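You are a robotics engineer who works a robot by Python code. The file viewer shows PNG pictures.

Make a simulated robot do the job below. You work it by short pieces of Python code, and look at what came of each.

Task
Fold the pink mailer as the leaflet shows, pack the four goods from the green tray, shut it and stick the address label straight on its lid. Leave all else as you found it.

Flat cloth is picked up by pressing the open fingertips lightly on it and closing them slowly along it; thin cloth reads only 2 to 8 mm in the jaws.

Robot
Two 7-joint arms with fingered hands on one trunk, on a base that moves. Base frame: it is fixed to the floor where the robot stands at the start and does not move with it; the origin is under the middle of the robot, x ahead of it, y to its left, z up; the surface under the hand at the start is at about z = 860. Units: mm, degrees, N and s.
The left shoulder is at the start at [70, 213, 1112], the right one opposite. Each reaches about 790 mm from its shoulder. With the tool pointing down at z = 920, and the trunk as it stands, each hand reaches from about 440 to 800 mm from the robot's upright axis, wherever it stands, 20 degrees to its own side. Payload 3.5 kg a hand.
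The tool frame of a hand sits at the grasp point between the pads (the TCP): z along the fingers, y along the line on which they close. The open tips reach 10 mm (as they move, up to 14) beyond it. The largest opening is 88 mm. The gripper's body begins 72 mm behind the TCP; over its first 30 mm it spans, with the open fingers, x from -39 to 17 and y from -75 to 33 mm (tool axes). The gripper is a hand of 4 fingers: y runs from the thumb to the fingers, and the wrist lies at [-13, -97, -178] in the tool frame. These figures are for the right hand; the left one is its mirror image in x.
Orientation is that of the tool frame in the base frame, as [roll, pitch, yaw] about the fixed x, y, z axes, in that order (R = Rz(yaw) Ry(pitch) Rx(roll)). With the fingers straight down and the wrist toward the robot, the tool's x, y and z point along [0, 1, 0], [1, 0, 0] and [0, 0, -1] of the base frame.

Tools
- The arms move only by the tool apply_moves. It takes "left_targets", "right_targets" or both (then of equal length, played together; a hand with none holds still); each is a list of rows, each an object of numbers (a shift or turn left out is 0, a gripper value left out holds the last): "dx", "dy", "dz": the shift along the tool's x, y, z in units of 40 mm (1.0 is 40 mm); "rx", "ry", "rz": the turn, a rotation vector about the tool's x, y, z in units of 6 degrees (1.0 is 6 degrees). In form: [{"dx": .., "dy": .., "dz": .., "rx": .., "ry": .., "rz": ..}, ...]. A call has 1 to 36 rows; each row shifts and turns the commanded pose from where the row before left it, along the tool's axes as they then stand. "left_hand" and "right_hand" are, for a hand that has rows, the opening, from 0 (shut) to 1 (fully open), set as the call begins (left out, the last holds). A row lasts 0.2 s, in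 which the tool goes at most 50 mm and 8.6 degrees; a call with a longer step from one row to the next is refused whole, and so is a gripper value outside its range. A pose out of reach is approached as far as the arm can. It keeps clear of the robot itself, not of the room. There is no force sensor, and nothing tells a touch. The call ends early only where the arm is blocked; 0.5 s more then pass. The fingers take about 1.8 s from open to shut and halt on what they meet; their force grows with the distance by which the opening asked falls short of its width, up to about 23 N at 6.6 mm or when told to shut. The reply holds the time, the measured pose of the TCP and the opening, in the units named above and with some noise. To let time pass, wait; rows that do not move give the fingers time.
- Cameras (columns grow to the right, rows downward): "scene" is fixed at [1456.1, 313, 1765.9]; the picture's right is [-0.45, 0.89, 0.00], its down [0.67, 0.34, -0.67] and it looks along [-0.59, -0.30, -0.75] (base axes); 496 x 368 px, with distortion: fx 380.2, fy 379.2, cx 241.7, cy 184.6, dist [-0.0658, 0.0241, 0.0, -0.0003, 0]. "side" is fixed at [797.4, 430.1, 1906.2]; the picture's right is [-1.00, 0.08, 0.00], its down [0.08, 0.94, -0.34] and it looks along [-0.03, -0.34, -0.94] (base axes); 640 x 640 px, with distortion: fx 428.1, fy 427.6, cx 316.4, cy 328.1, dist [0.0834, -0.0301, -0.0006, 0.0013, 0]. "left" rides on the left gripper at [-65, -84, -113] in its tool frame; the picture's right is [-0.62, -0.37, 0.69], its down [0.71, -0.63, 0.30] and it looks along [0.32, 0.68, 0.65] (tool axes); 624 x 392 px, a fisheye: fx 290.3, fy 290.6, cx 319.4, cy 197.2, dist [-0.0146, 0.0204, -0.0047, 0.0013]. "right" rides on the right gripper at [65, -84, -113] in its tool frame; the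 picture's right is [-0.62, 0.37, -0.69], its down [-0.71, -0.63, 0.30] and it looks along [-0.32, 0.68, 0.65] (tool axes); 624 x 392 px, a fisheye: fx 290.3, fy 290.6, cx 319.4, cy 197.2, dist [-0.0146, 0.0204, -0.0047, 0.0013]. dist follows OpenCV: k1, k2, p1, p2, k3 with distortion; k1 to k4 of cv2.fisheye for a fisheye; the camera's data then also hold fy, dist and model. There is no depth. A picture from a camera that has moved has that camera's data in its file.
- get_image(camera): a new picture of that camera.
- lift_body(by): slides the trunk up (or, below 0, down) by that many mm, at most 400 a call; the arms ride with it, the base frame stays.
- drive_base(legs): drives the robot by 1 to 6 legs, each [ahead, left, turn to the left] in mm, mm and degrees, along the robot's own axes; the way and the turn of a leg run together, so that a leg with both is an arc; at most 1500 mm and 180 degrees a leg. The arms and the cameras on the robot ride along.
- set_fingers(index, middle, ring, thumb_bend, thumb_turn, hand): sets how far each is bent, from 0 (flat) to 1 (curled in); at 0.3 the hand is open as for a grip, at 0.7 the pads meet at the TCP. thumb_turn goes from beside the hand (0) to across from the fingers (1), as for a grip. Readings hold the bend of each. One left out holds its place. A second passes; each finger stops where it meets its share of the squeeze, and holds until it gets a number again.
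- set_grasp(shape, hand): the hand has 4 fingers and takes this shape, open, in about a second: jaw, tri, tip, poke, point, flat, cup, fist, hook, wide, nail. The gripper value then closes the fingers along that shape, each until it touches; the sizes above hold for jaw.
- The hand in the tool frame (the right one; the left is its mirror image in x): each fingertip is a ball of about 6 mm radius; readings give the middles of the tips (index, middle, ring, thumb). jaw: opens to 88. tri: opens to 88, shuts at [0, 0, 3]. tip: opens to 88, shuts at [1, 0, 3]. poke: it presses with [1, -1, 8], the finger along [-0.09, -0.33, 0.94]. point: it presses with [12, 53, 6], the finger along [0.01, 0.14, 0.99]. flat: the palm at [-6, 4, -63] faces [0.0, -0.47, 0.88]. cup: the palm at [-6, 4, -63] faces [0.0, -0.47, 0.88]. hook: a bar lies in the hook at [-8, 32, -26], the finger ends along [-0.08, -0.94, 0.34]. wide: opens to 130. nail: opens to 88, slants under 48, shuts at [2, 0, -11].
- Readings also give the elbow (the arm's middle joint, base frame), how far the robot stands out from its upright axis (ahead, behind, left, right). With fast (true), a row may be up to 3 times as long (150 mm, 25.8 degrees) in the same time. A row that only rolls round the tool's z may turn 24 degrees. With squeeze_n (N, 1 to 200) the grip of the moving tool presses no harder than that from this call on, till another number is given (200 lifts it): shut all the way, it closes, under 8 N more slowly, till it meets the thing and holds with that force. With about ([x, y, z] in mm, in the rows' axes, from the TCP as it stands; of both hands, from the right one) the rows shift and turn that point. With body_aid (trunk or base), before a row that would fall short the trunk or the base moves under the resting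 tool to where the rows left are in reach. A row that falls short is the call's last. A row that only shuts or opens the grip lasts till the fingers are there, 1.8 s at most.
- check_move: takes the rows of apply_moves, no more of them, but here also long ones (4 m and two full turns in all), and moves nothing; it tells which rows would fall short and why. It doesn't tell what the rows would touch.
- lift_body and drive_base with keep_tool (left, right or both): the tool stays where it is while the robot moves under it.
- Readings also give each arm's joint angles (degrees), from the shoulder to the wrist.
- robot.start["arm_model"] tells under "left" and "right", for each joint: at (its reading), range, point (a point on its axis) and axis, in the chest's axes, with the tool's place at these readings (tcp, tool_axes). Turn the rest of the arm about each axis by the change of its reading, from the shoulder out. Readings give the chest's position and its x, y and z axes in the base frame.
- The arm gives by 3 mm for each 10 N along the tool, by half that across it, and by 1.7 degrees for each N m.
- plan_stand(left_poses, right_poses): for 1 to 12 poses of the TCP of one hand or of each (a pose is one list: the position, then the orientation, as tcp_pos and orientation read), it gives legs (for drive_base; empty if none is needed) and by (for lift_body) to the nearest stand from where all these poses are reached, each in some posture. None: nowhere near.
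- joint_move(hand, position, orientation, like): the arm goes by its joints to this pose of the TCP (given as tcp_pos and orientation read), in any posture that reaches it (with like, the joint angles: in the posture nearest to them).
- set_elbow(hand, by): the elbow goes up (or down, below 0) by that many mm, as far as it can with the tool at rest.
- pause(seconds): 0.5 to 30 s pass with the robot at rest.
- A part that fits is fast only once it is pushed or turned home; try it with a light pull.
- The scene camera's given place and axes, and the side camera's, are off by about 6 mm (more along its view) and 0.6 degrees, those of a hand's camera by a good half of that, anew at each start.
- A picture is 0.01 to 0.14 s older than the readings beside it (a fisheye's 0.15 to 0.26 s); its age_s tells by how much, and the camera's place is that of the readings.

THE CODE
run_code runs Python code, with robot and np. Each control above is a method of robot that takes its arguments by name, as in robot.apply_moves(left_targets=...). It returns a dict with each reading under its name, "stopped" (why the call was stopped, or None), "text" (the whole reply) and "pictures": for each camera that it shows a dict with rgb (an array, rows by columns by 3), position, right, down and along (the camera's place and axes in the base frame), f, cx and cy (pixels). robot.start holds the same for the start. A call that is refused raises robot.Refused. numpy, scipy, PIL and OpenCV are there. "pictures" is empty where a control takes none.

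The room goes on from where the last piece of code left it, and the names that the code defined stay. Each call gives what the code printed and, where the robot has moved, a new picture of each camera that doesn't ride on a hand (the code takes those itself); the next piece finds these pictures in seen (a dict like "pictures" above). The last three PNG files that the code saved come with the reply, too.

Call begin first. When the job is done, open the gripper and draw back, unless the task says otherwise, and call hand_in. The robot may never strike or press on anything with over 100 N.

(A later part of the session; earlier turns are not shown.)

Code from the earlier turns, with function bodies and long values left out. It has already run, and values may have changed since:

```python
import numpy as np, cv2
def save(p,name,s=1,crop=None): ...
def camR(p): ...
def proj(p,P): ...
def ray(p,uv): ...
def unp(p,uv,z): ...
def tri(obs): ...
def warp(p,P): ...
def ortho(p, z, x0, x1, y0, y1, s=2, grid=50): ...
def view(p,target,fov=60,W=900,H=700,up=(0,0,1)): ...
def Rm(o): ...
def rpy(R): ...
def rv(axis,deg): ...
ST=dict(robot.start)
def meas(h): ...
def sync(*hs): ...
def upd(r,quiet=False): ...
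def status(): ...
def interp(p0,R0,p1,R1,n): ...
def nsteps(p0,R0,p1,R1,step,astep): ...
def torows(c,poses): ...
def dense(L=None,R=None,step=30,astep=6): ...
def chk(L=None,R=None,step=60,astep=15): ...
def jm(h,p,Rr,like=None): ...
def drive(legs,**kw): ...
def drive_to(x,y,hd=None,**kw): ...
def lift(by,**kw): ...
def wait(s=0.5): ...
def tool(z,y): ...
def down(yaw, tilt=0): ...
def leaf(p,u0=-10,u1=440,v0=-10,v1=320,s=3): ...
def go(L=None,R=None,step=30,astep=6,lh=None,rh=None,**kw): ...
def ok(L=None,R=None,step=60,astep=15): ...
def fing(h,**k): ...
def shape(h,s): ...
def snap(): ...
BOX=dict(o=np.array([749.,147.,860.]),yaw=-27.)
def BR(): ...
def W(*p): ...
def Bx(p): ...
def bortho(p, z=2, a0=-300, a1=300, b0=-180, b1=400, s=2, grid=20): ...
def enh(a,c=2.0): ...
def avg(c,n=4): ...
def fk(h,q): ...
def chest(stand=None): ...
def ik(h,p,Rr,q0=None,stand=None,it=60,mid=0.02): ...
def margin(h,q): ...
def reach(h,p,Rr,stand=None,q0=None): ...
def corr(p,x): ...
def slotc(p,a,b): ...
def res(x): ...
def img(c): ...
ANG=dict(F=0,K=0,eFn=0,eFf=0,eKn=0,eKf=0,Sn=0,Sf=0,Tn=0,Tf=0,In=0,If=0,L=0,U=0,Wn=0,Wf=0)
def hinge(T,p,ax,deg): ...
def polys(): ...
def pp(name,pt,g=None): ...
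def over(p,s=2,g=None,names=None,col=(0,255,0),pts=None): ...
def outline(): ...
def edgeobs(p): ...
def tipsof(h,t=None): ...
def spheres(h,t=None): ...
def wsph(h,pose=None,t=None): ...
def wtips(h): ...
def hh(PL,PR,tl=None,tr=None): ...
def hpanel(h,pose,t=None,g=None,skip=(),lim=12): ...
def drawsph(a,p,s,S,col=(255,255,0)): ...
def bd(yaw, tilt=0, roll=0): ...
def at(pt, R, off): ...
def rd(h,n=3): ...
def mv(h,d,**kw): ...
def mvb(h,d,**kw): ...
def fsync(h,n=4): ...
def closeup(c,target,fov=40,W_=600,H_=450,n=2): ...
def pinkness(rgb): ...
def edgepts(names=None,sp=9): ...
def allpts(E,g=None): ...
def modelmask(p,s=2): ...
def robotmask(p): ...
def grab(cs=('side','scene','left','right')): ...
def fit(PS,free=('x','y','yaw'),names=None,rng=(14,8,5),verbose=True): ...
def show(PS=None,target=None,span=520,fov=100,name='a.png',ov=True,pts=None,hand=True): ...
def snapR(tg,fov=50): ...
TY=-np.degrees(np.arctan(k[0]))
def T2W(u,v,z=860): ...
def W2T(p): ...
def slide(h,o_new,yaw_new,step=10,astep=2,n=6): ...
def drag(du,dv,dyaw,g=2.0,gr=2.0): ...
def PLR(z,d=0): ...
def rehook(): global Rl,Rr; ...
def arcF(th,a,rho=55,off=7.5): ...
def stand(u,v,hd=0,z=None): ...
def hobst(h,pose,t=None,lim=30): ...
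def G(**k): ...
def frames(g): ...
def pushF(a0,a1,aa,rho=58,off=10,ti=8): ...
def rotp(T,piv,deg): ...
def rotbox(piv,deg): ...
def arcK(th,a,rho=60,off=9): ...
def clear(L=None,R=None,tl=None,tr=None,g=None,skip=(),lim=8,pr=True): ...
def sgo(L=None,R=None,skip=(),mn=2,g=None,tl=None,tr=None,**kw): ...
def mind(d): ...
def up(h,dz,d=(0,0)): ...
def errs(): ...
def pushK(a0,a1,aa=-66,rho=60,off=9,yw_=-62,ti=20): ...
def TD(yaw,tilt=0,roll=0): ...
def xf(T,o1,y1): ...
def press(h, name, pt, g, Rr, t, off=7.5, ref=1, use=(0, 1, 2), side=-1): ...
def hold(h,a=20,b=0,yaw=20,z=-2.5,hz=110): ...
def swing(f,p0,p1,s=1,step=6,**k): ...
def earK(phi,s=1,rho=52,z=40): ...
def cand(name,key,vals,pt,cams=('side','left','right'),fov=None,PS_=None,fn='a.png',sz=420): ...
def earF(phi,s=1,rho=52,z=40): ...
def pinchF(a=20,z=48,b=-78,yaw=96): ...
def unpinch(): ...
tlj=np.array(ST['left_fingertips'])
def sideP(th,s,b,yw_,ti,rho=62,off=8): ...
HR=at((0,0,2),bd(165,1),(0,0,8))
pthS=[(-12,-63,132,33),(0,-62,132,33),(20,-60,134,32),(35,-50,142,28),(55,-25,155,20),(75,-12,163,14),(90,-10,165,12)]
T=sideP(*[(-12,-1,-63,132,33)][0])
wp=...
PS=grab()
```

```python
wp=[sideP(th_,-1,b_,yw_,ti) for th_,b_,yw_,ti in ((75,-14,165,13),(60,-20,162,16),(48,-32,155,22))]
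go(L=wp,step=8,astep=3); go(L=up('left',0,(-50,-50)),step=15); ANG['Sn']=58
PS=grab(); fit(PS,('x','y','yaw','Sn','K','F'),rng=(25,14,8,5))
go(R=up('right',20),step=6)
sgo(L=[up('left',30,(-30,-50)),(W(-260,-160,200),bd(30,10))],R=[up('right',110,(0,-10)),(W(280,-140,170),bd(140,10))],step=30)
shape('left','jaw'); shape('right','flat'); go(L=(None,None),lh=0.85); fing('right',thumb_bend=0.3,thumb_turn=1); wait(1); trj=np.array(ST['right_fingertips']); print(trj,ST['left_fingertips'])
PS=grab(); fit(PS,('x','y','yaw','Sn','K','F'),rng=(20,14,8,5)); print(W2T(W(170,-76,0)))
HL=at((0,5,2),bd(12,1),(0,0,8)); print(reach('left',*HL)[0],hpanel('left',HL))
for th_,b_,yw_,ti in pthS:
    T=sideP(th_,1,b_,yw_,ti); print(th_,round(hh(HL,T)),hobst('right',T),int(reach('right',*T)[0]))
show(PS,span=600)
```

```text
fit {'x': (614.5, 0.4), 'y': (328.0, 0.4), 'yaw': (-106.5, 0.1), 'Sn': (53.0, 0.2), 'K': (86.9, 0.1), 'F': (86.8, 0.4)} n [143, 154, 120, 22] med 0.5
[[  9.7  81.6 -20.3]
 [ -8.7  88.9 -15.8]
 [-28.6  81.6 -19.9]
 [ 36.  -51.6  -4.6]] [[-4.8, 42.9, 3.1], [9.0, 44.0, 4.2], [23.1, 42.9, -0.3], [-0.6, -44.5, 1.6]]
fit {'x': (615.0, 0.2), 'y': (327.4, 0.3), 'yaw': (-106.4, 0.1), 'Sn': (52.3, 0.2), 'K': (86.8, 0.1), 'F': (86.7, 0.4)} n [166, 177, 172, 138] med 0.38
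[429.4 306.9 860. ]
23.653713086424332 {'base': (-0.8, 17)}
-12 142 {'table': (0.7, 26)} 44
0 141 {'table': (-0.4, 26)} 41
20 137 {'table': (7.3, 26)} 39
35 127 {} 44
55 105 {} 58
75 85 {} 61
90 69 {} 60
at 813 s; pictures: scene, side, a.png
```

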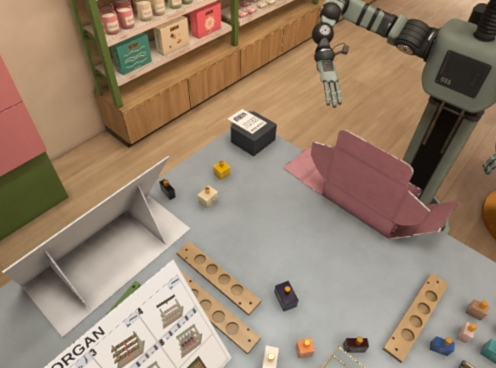

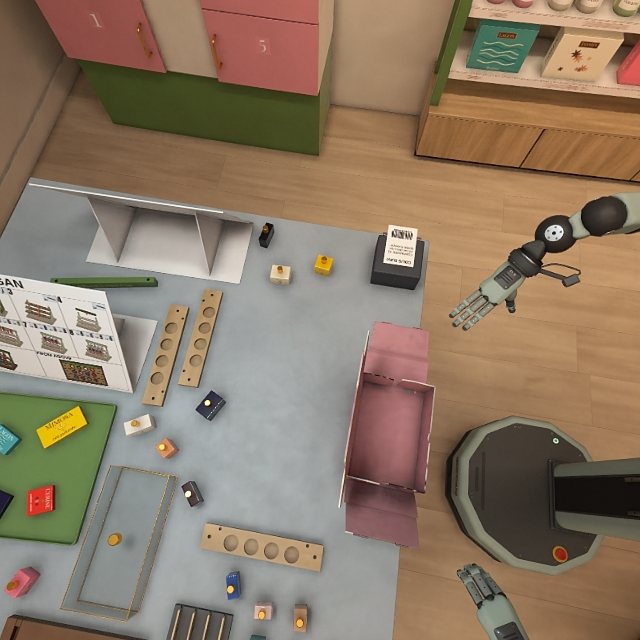

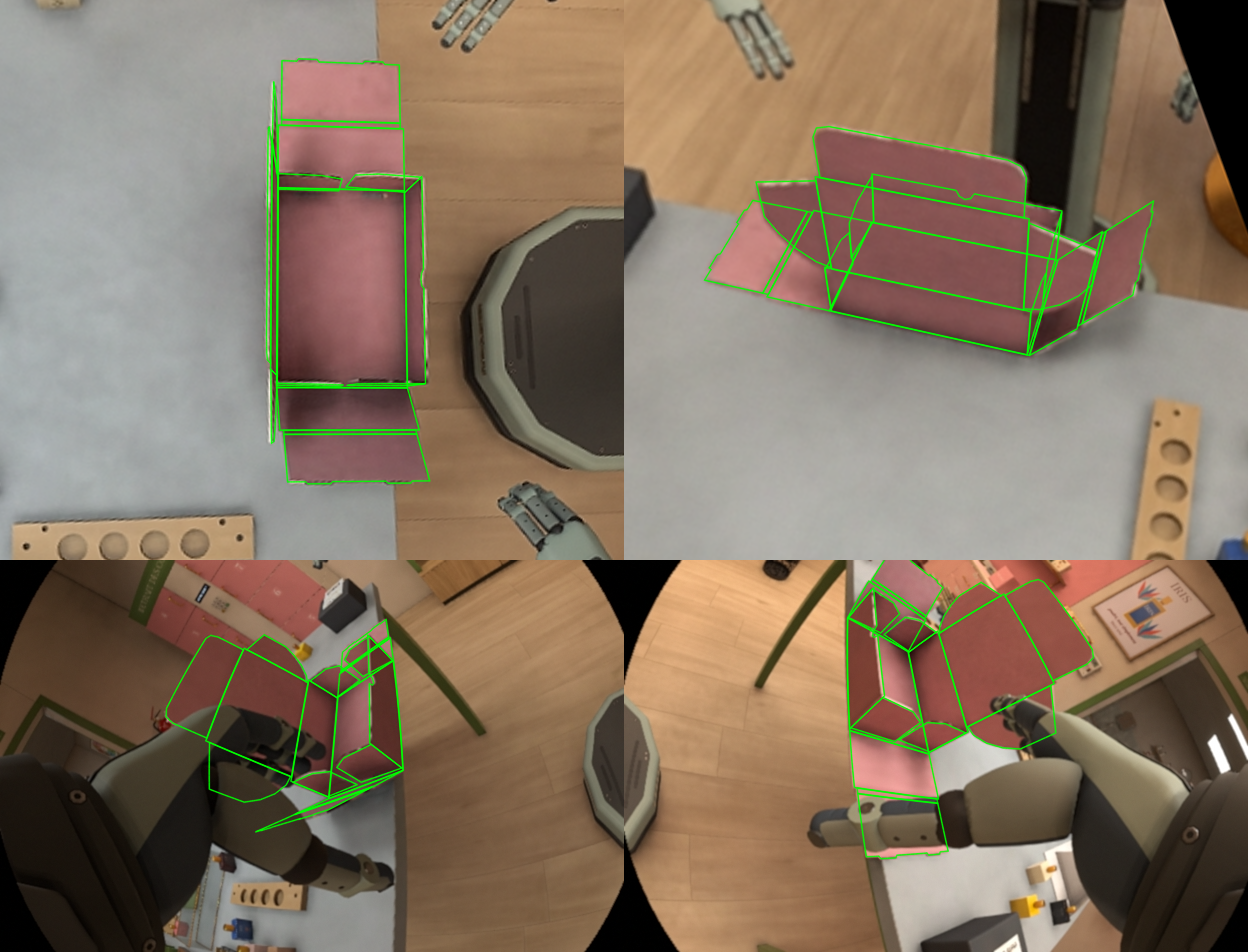

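```python
fing('right',thumb_bend=0.3,thumb_turn=1); trj=np.array(ST['right_fingertips']); print(trj)
sgo(L=(W(-60,-110,200),bd(15,1)),step=30)
hold('left',a=0,b=5,yaw=12,z=-3,hz=130)
pthS=[(-12,-69,128,33),(0,-68,128,33),(20,-64,132,32),(35,-50,142,28),(45,-40,150,23),(55,-28,157,19),(65,-20,162,16),(75,-14,165,13),(88,-12,165,12)]
T=sideP(-12,1,-69,128,33)
sgo(R=[(T[0]+BR()@np.array([50,-70,60]),T[1]),(T[0]+BR()@np.array([35,-45,-5]),T[1]),T],step=25,mn=0)
wp=[sideP(th_,1,b_,yw_,ti) for th_,b_,yw_,ti in pthS[1:4]]
assert ok(R=wp); go(R=wp,step=6,astep=3); wait(); ANG['Sf']=33
PS=grab(); fit(PS,('x','y','yaw','Sf'),rng=(25,14,8,5)); print(errs())
assert abs(ANG['Sf']-33)<8
wp=[sideP(th_,1,b_,yw_,ti) for th_,b_,yw_,ti in pthS[4:]]
assert ok(R=wp); go(R=wp,step=6,astep=3); wait(); ANG['Sf']=87
PS=grab(); fit(PS,('x','y','yaw','Sf'),rng=(25,14,8,5)); show(PS,target=W(100,0,60),span=450,pts=wtips('right')); print(errs(),W2T(BOX['o']),BOX['yaw']-TY)
```

```text
[[  9.7  81.6 -20.3]
 [ -8.7  88.9 -15.8]
 [-28.6  81.6 -19.9]
 [ -0.4 -50.1   1. ]]
hold [-1.8, -1.2, 6.6] [ 7.9  8.4 13.   7.2]
clear of 23 {'r:table': (8.1, 22, 26)}
fit {'x': (619.6, 0.2), 'y': (327.1, 0.3), 'yaw': (-103.8, 0.1), 'Sf': (32.7, 0.2)} n [123, 135, 33, 67] med 0.43
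{'left': [-1.0, -0.4, 5.8], 'right': [0.1, -0.7, 0.9]}
fit {'x': (624.9, 0.2), 'y': (328.0, 0.3), 'yaw': (-100.4, 0.1), 'Sf': (87.0, 0.4)} n [114, 143, 17, 108] med 0.42
{'left': [-0.6, -0.1, 5.6], 'right': [1.6, 1.6, 0.6]} [519.1 478.1 860. ] -85.49871324606826
at 834 s; pictures: scene, side, a.png
```

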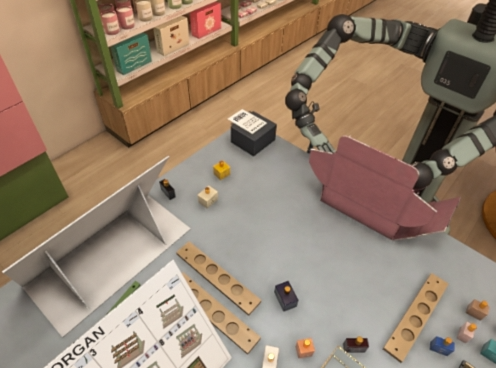

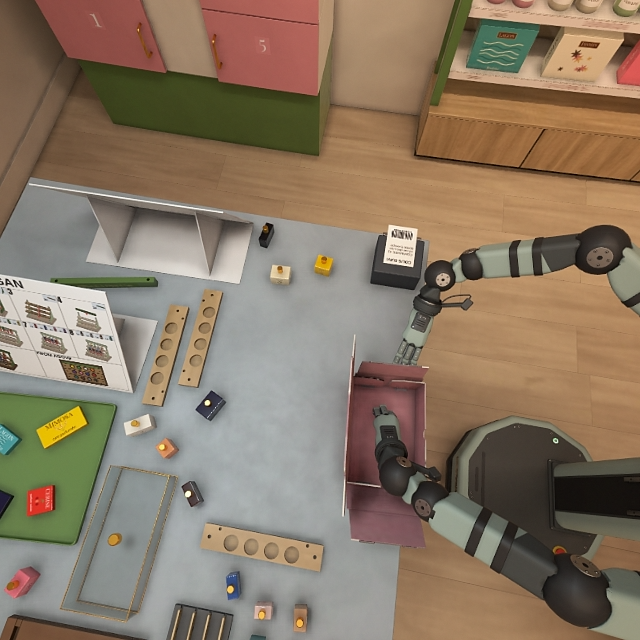

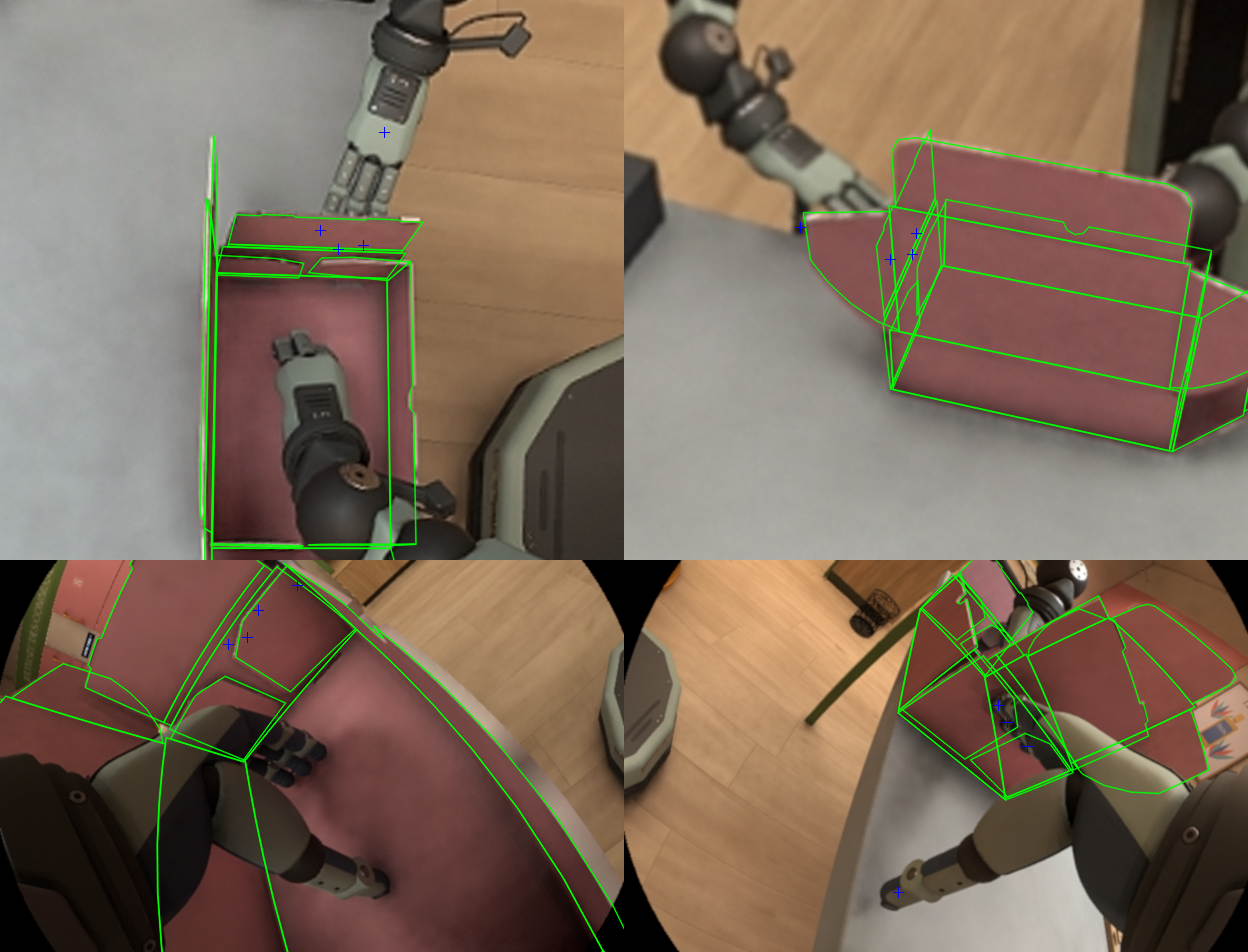

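```python
wp=[sideP(th_,1,b_,yw_,ti) for th_,b_,yw_,ti in ((75,-14,165,13),(60,-20,162,16),(46,-32,155,22))]
go(R=wp,step=8,astep=3); go(R=up('right',0,(40,-50)),step=15); ANG['Sf']=52
go(L=up('left',20),step=6); go(L=up('left',100,(0,-5)),R=up('right',100,(0,-30)),step=25)
shape('right','jaw'); go(L=(None,None),R=(None,None),lh=0.65,rh=0.8); wait(0.5)
def jawtips(h,o):
    d=6.3+43.5*o; t=np.array([[5,d,2.5],[-9,d,3.3],[-23,d+0.5,0],[0,-d,2]])
    if h=='left': t[:,0]*=-1
    return t
print(ST['right_fingertips'],jawtips('right',0.8))
def rollP(s,S,psi,tilt,o=None,rho=55,off=7.5,tho=8.5):
    h='right' if s>0 else 'left'; n='f' if s>0 else 'n'; g=G(**{'S'+n:S,'T'+n:psi/2,'I'+n:psi/2}); R_=bd(180 if s>0 else 0,tilt)
    if o is None:
        P=Bx(press(h,'I'+n,(s*(201.5+rho),0),g,R_,np.zeros((4,3)),off=off)[0]); d=(117.5+tho-s*P[0])/np.cos(np.radians(tilt)); o=float(np.clip((d/2-6.3)/43.5,0,1))
    t=jawtips(h,o)
    return press(h,'I'+n,(s*(201.5+rho),0),g,R_,t,off=off),o,g,t
plan=[(44,0,38,0.8,64),(52,0,38,0.8,64),(70,0,32,0.8,62),(89,0,25,0.8,60),(90,30,20,0.8,58),(90,60,15,0.8,56),(90,85,15,0.8,55),(90,100,15,None,55),(90,120,10,None,53),(90,140,4,None,50),(90,160,0,None,48),(90,180,0,None,46)]
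HL=at((-32,3,2),bd(10,1),(0,0,8)); tH=jawtips('left',0.65); print(hpanel('left',HL,tH))
for S_,psi,ti,o,rho in plan:
    T,o,g,t=rollP(1,S_,psi,ti,o,rho); g['Sf']=max(S_,52)
    print(S_,psi,round(o,2),Bx(T[0]),round(hh(HL,T,tH,t)),hobst('right',T,t),hpanel('right',T,t,g,lim=6),hpanel('left',HL,tH,g,skip=('base',)),[int(reach('right',*T,stand(u,v))[0]) for u,v in((-110,490),(-40,470))])
print([int(reach('left',*HL,stand(u,v))[0]) for u,v in((-110,490),(-40,470))])
```

```text
[[4.5, 41.5, 3.3], [-9.1, 41.2, 2.5], [-22.7, 42.0, 0.3], [0.7, -42.8, 2.9]] [[  5.   41.1   2.5]
 [ -9.   41.1   3.3]
 [-23.   41.6   0. ]
 [  0.  -41.1   2. ]]
{'base': (-0.1, 35)}
44 0 0.8 [264.3  -8.3  75.5] 210 {'disp': (18.9, 45)} {} {} [-481, 13]
52 0 0.8 [249.4  -8.2  90.5] 199 {} {'If': (-1.7, 7)} {} [-159, 19]
70 0 0.8 [211.1  -8.1 117.2] 169 {} {'If': (-0.1, 7)} {} [-115, 33]
89 0 0.8 [166.2  -8.  131. ] 131 {} {'If': (1.5, 17)} {} [-15, 43]
90 30 0.8 [132.9  -8.1 128.3] 98 {} {'If': (1.5, 17)} {} [16, 50]
90 60 0.8 [109.8  -8.2 111.6] 68 {} {'If': (1.5, 17)} {} [27, 52]
90 85 0.8 [99.2 -8.4 88.5] 47 {} {'If': (1.5, 17)} {} [28, 51]
90 100 0.68 [92.2 -8.5 74.7] 39 {} {'eFf': (1.6, 35), 'Sf': (2.8, 35), 'If': (1.5, 17)} {} [28, 50]
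90 120 0.6 [94.5 -8.6 59.6] 38 {} {'eFf': (1.6, 35), 'Sf': (2.7, 35), 'If': (1.5, 17)} {} [30, 48]
90 140 0.47 [99.7 -8.7 48.9] 42 {} {'eFf': (1.4, 35), 'Sf': (2.6, 35), 'If': (1.5, 17)} {} [31, 45]
90 160 0.3 [106.6  -8.8  40.5] 48 {} {'eFf': (1.4, 35), 'Sf': (2.5, 35), 'If': (1.5, 17)} {} [32, 43]
90 180 0.12 [114.5  -8.8  35.8] 59 {} {'eFf': (1.4, 35), 'eKf': (5.4, 26), 'Sf': (2.5, 35), 'If': (1.5, 17)} {} [31, 43]
[29, 41]
at 844 s; pictures: scene, side
```

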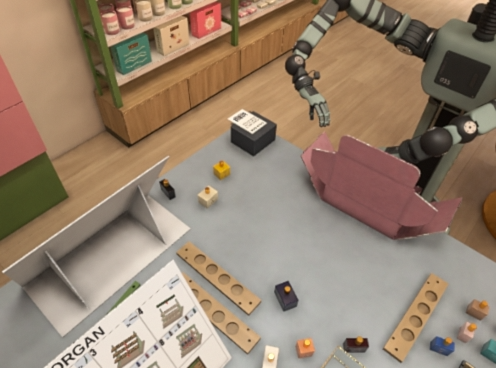

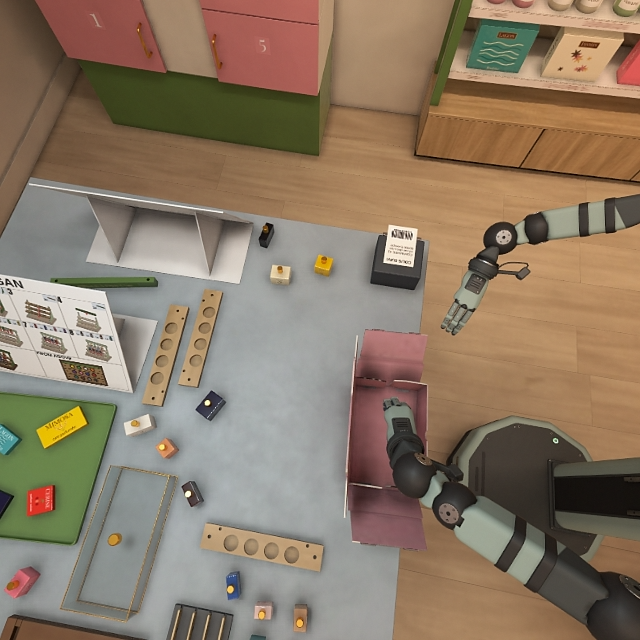

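```python
b=T2W(-25,440); drive_to(b[0],b[1],TY+4,keep_tool='both'); wait(0.5); fsync('left',2); fsync('right',2)
PS=grab(); fit(PS,('x','y','yaw','Sf','Sn','K','F'),rng=(20,14,8,5))
R_=bd(10,0.5)
sgo(L=[at((-32,3,60),R_,(0,0,8)),at((-32,3,12),R_,(0,0,8))],step=25); go(L=at((-32,3,-4),R_,(0,0,8)),step=4); wait(); print(errs(),Bx(wtips('left'))[:,2])
T,o,g,t=rollP(1,42,0,38,0.8,64)
sgo(R=[(T[0]+BR()@np.array([20,-100,30]),T[1]),(T[0]+BR()@np.array([8,-40,0]),T[1]),T],step=25,mn=2)
wp=[rollP(1,*p)[0] for p in [(52,0,38,0.8,64),(60,0,35,0.8,63),(70,0,32,0.8,62),(80,0,28,0.8,61),(89,0,25,0.8,60),(90,15,22,0.8,59),(90,30,20,0.8,58)]]
assert ok(R=wp); go(R=wp,step=7,astep=3); wait(); ANG.update(Sf=90,Tf=14,If=14)
PS=grab(); fit(PS,('x','y','yaw','Sf','If'),rng=(20,14,8,5)); show(PS,target=W(100,0,80),span=450,pts=wtips('right')); print(errs())
```

```text
base [87.7, 430.3, -11.1]
fit {'x': (621.0, 0.3), 'y': (330.0, 0.4), 'yaw': (-100.9, 0.1), 'Sf': (52.7, 0.4), 'Sn': (50.9, 0.3), 'K': (86.9, 0.1), 'F': (86.2, 0.3)} n [162, 157, 46, 91] med 0.42
{'left': [-0.9, -1.7, 7.5], 'right': [-1.9, 0.2, 0.7]} [ 8.3  8.6 12.3  8.6]
fit {'x': (621.9, 0.2), 'y': (330.7, 0.2), 'yaw': (-100.9, 0.1), 'Sf': (89.9, 0.3), 'If': (15.0, 1.9)} n [140, 149, 22, 89] med 0.32
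{'left': [0.7, -1.9, 7.4], 'right': [-1.5, -1.8, 0.9]}
at 862 s; pictures: scene, side, a.png
```

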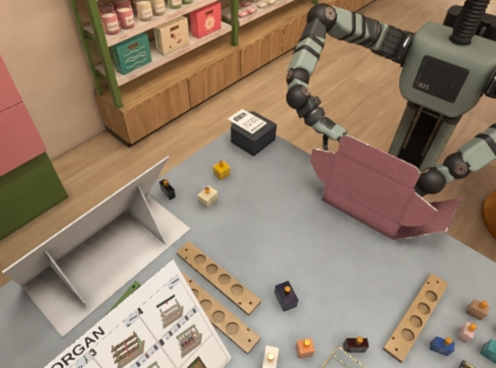

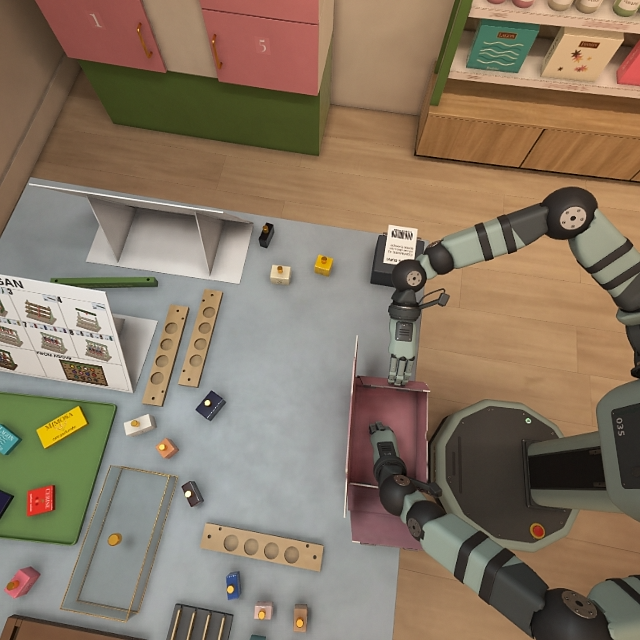

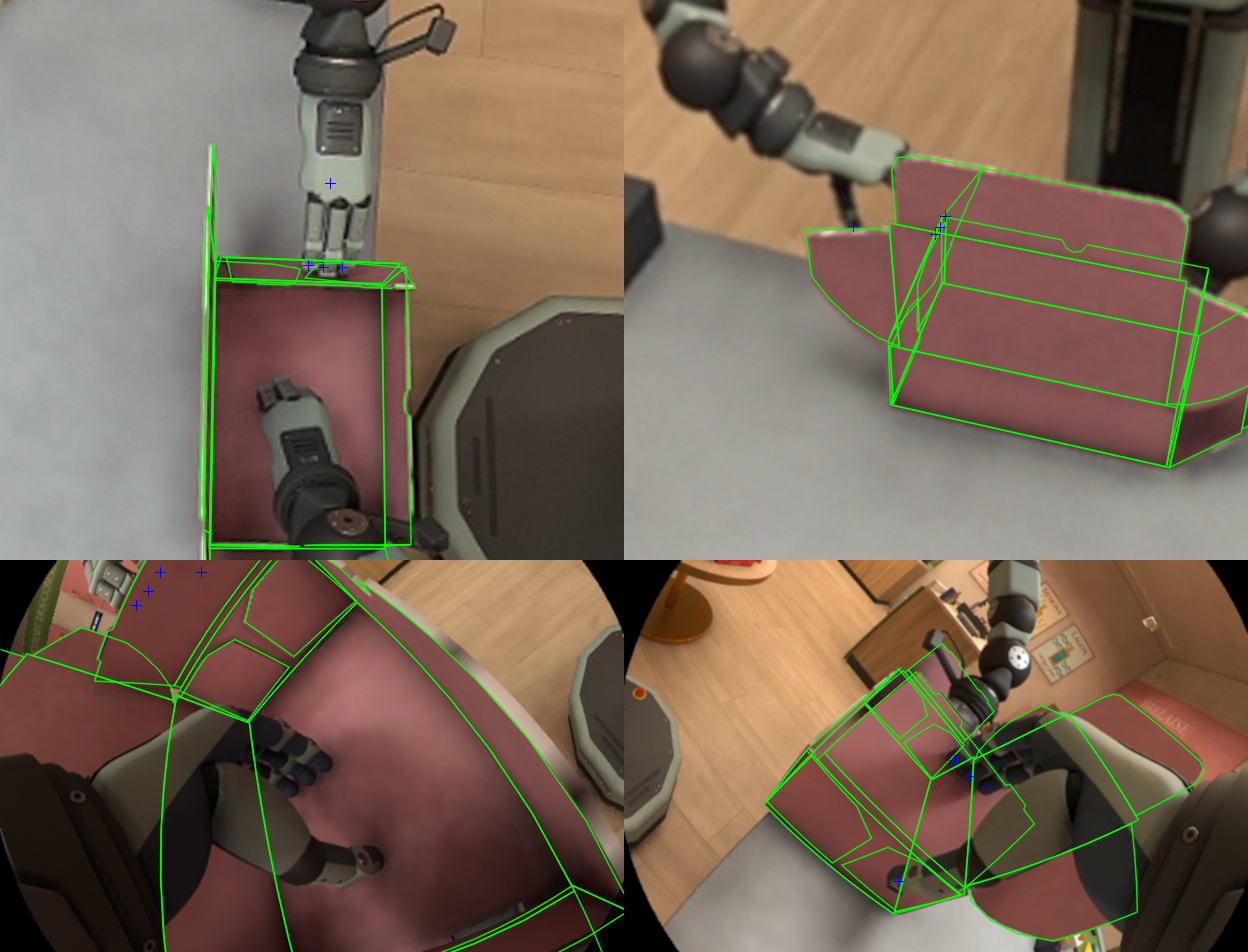

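```python
wp=[rollP(1,*p)[0] for p in [(90,45,17,0.8,57),(90,60,15,0.8,56),(90,72,15,0.8,55),(90,85,15,0.8,55)]]
assert ok(R=wp); go(R=wp,step=6,astep=3); wait(); ANG.update(Sf=90,Tf=42,If=42)
def look(s=1,name='a.png'):
    global PS
    PS=grab(); h='right' if s>0 else 'left'; o='left' if s>0 else 'right'
    v=[view(PS[o],W(s*85,0,60),75,620,520),view(PS[h],W(s*110,0,50),75,620,520)]
    save(np.vstack([np.hstack([enh(x['rgb']) for x in v]),np.hstack([over(x,1,pts=wtips(h)) for x in v])]),name)
look(); print(errs(),Bx(wtips('right')))
```

```text
{'left': [0.7, -1.8, 7.4], 'right': [-2.1, -0.6, 1.7]} [[ 59.8 -15.5  97.6]
 [ 59.8  -1.5  96.6]
 [ 59.5  12.3 100.9]
 [140.7 -10.9  76.2]]
at 865 s; pictures: scene, side, a.png
```

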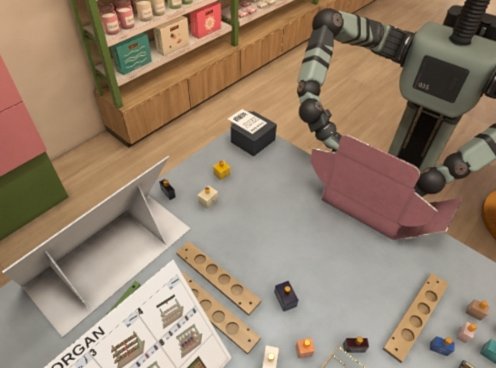

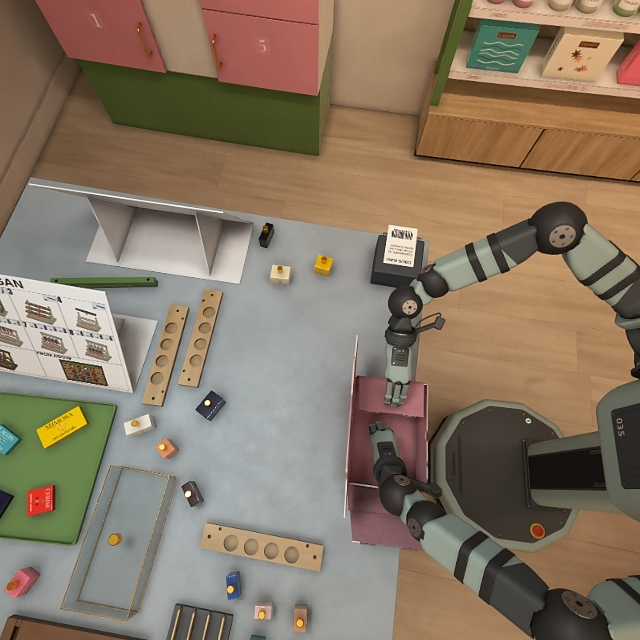

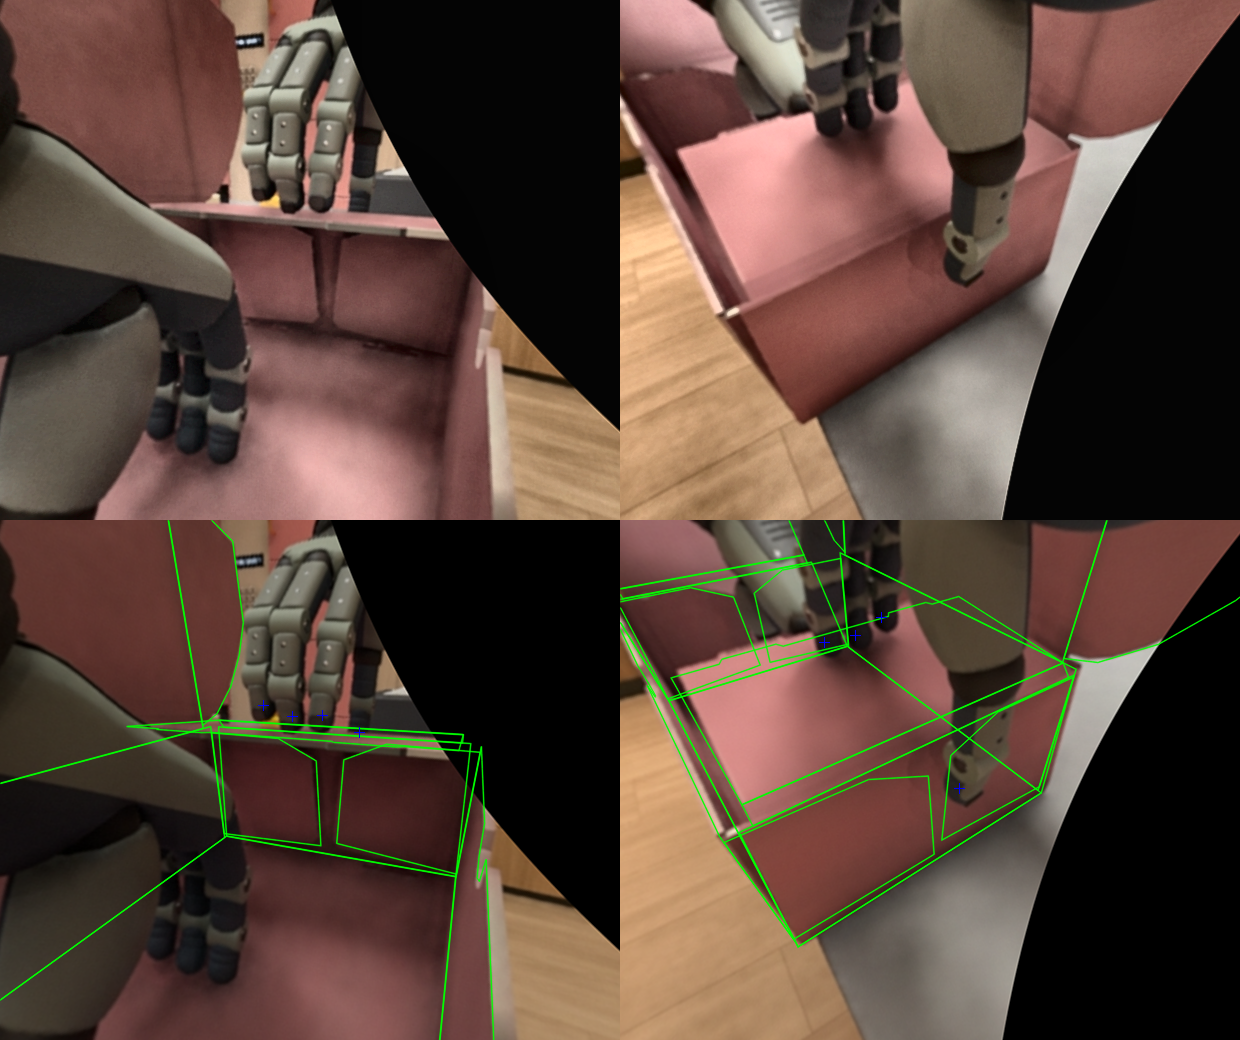

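```python
def curl(s,steps,tho=10):
    h='right' if s>0 else 'left'; n='f' if s>0 else 'n'
    for psi,ti,rho in steps:
        T,o,g,t=rollP(s,90,psi,ti,None,rho,tho=tho)
        go(**{h[0].upper():T,h[0]+'h':o},step=3,astep=2); wait()
        ANG.update({'S'+n:90,'T'+n:psi/2,'I'+n:psi/2}); print(psi,round(o,2),errs()[h],ST[h+'_finger_gap'],Bx(wtips(h))[[1,3]].ravel())
curl(1,[(100,15,55),(115,11,54),(128,7,52),(140,4,50)])
look()
```

```text
100 0.7 [-1.6, -2.3, 1.5] 63.0 [ 58.8  -0.5  81.6 131.1  -9.7  62.3]
115 0.65 [-0.8, -0.4, 1.5] 57.5 [ 59.4  -0.   67.6 129.   -9.8  55.4]
128 0.57 [-0.8, 0.1, 1.0] 50.2 [ 64.8   0.   57.1 128.5  -9.5  49.2]
140 0.48 [-0.3, 0.4, 1.2] 38.8 [ 73.3  -0.2  48.8 124.1  -8.8  46.9]
at 872 s; pictures: scene, side, a.png
```

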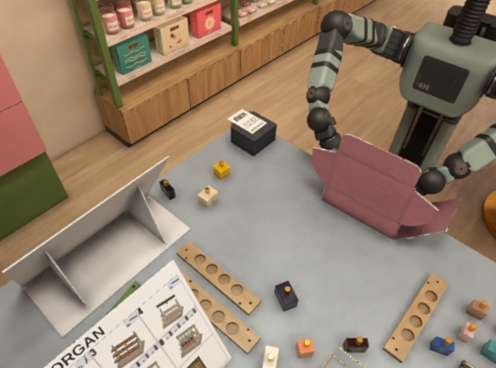

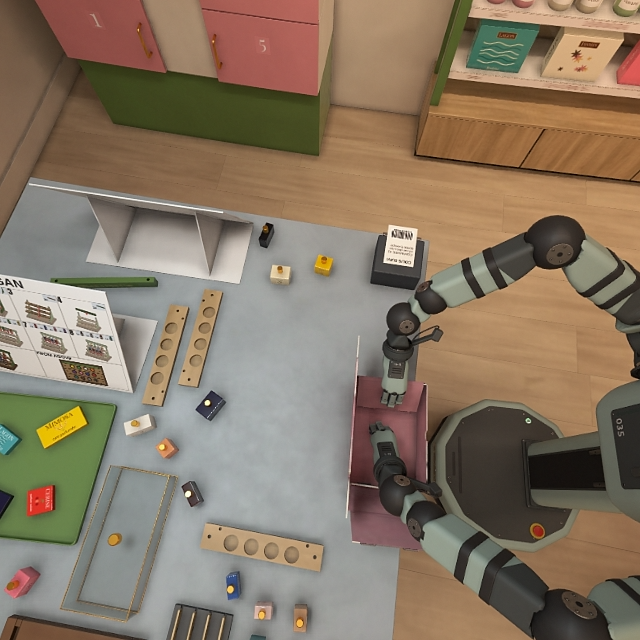

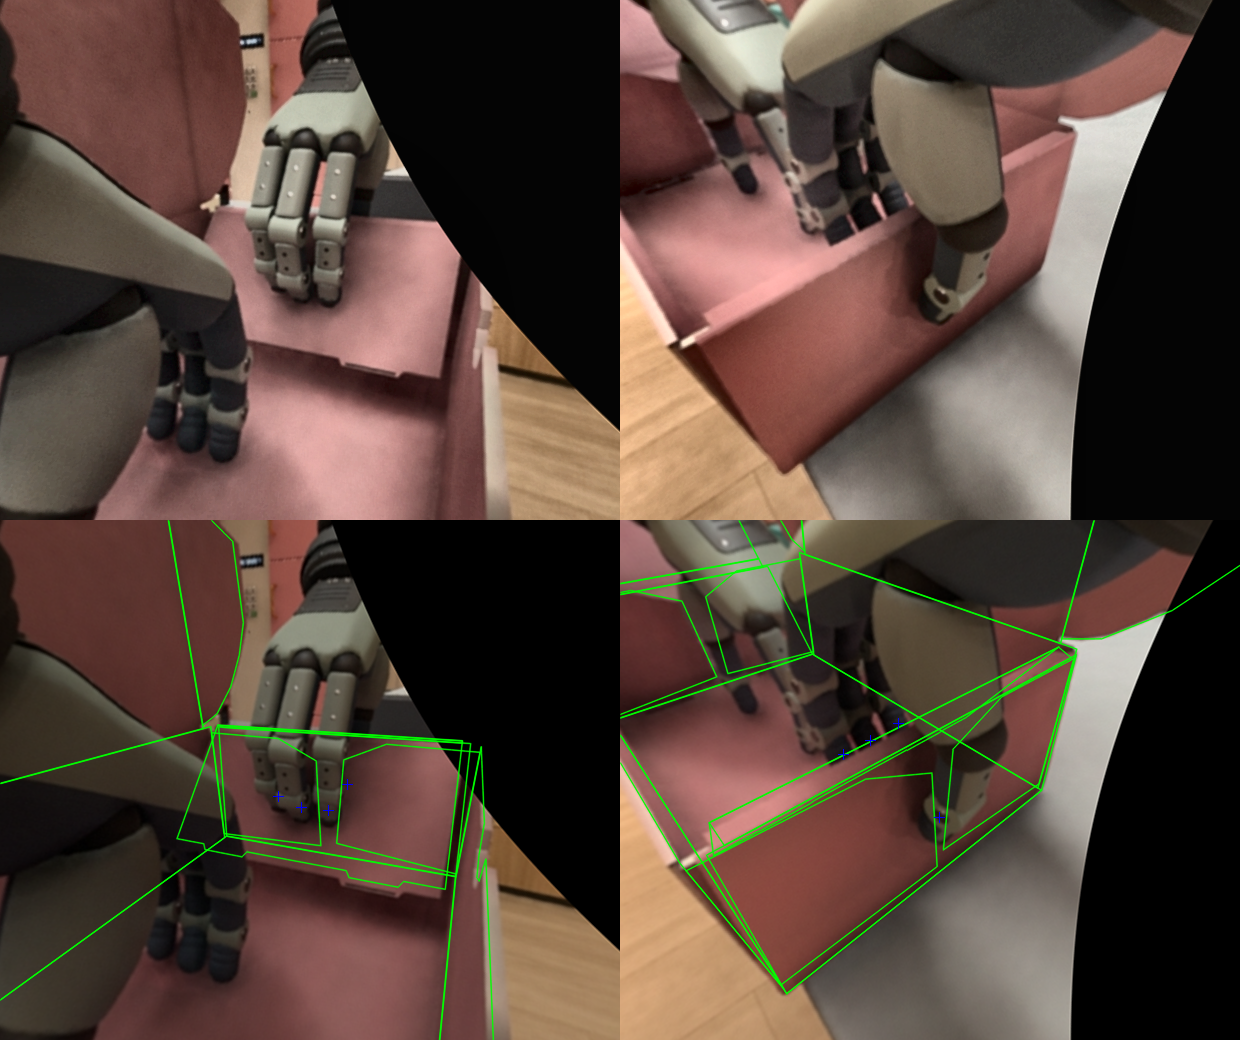

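```python
curl(1,[(152,2,49),(163,0,48)]); look(name='b.png')
curl(1,[(173,0,48),(180,0,48)]); look(name='c.png')
go(R=(None,None),rh=0,squeeze_n=18); wait(0.5); print(ST['right_finger_gap'],Bx(wtips('right')),errs())
look()
```

```text
152 0.39 [-1.7, -0.8, 2.0] 32.6 [ 82.4  -1.   41.7 126.7 -10.6  42.5]
163 0.29 [-1.2, -0.9, 1.0] 23.2 [ 91.1  -1.6  37.  124.1  -9.6  38. ]
173 0.2 [1.5, 2.5, 3.3] 20.7 [ 91.2   0.3  35.9 122.6  -8.6  37.2]
180 0.14 [2.0, 4.8, 4.7] 20.2 [ 91.7   0.2  35.7 122.1  -8.2  37.7]
19.4 [[ 92.7 -13.5  36. ]
 [ 92.7   1.   35.9]
 [ 93.6  14.2  38.8]
 [122.2  -8.2  37.2]] {'left': [0.9, -0.2, 8.2], 'right': [1.8, 4.7, 4.8]}
at 879 s; pictures: scene, side, b.png, c.png, a.png
```

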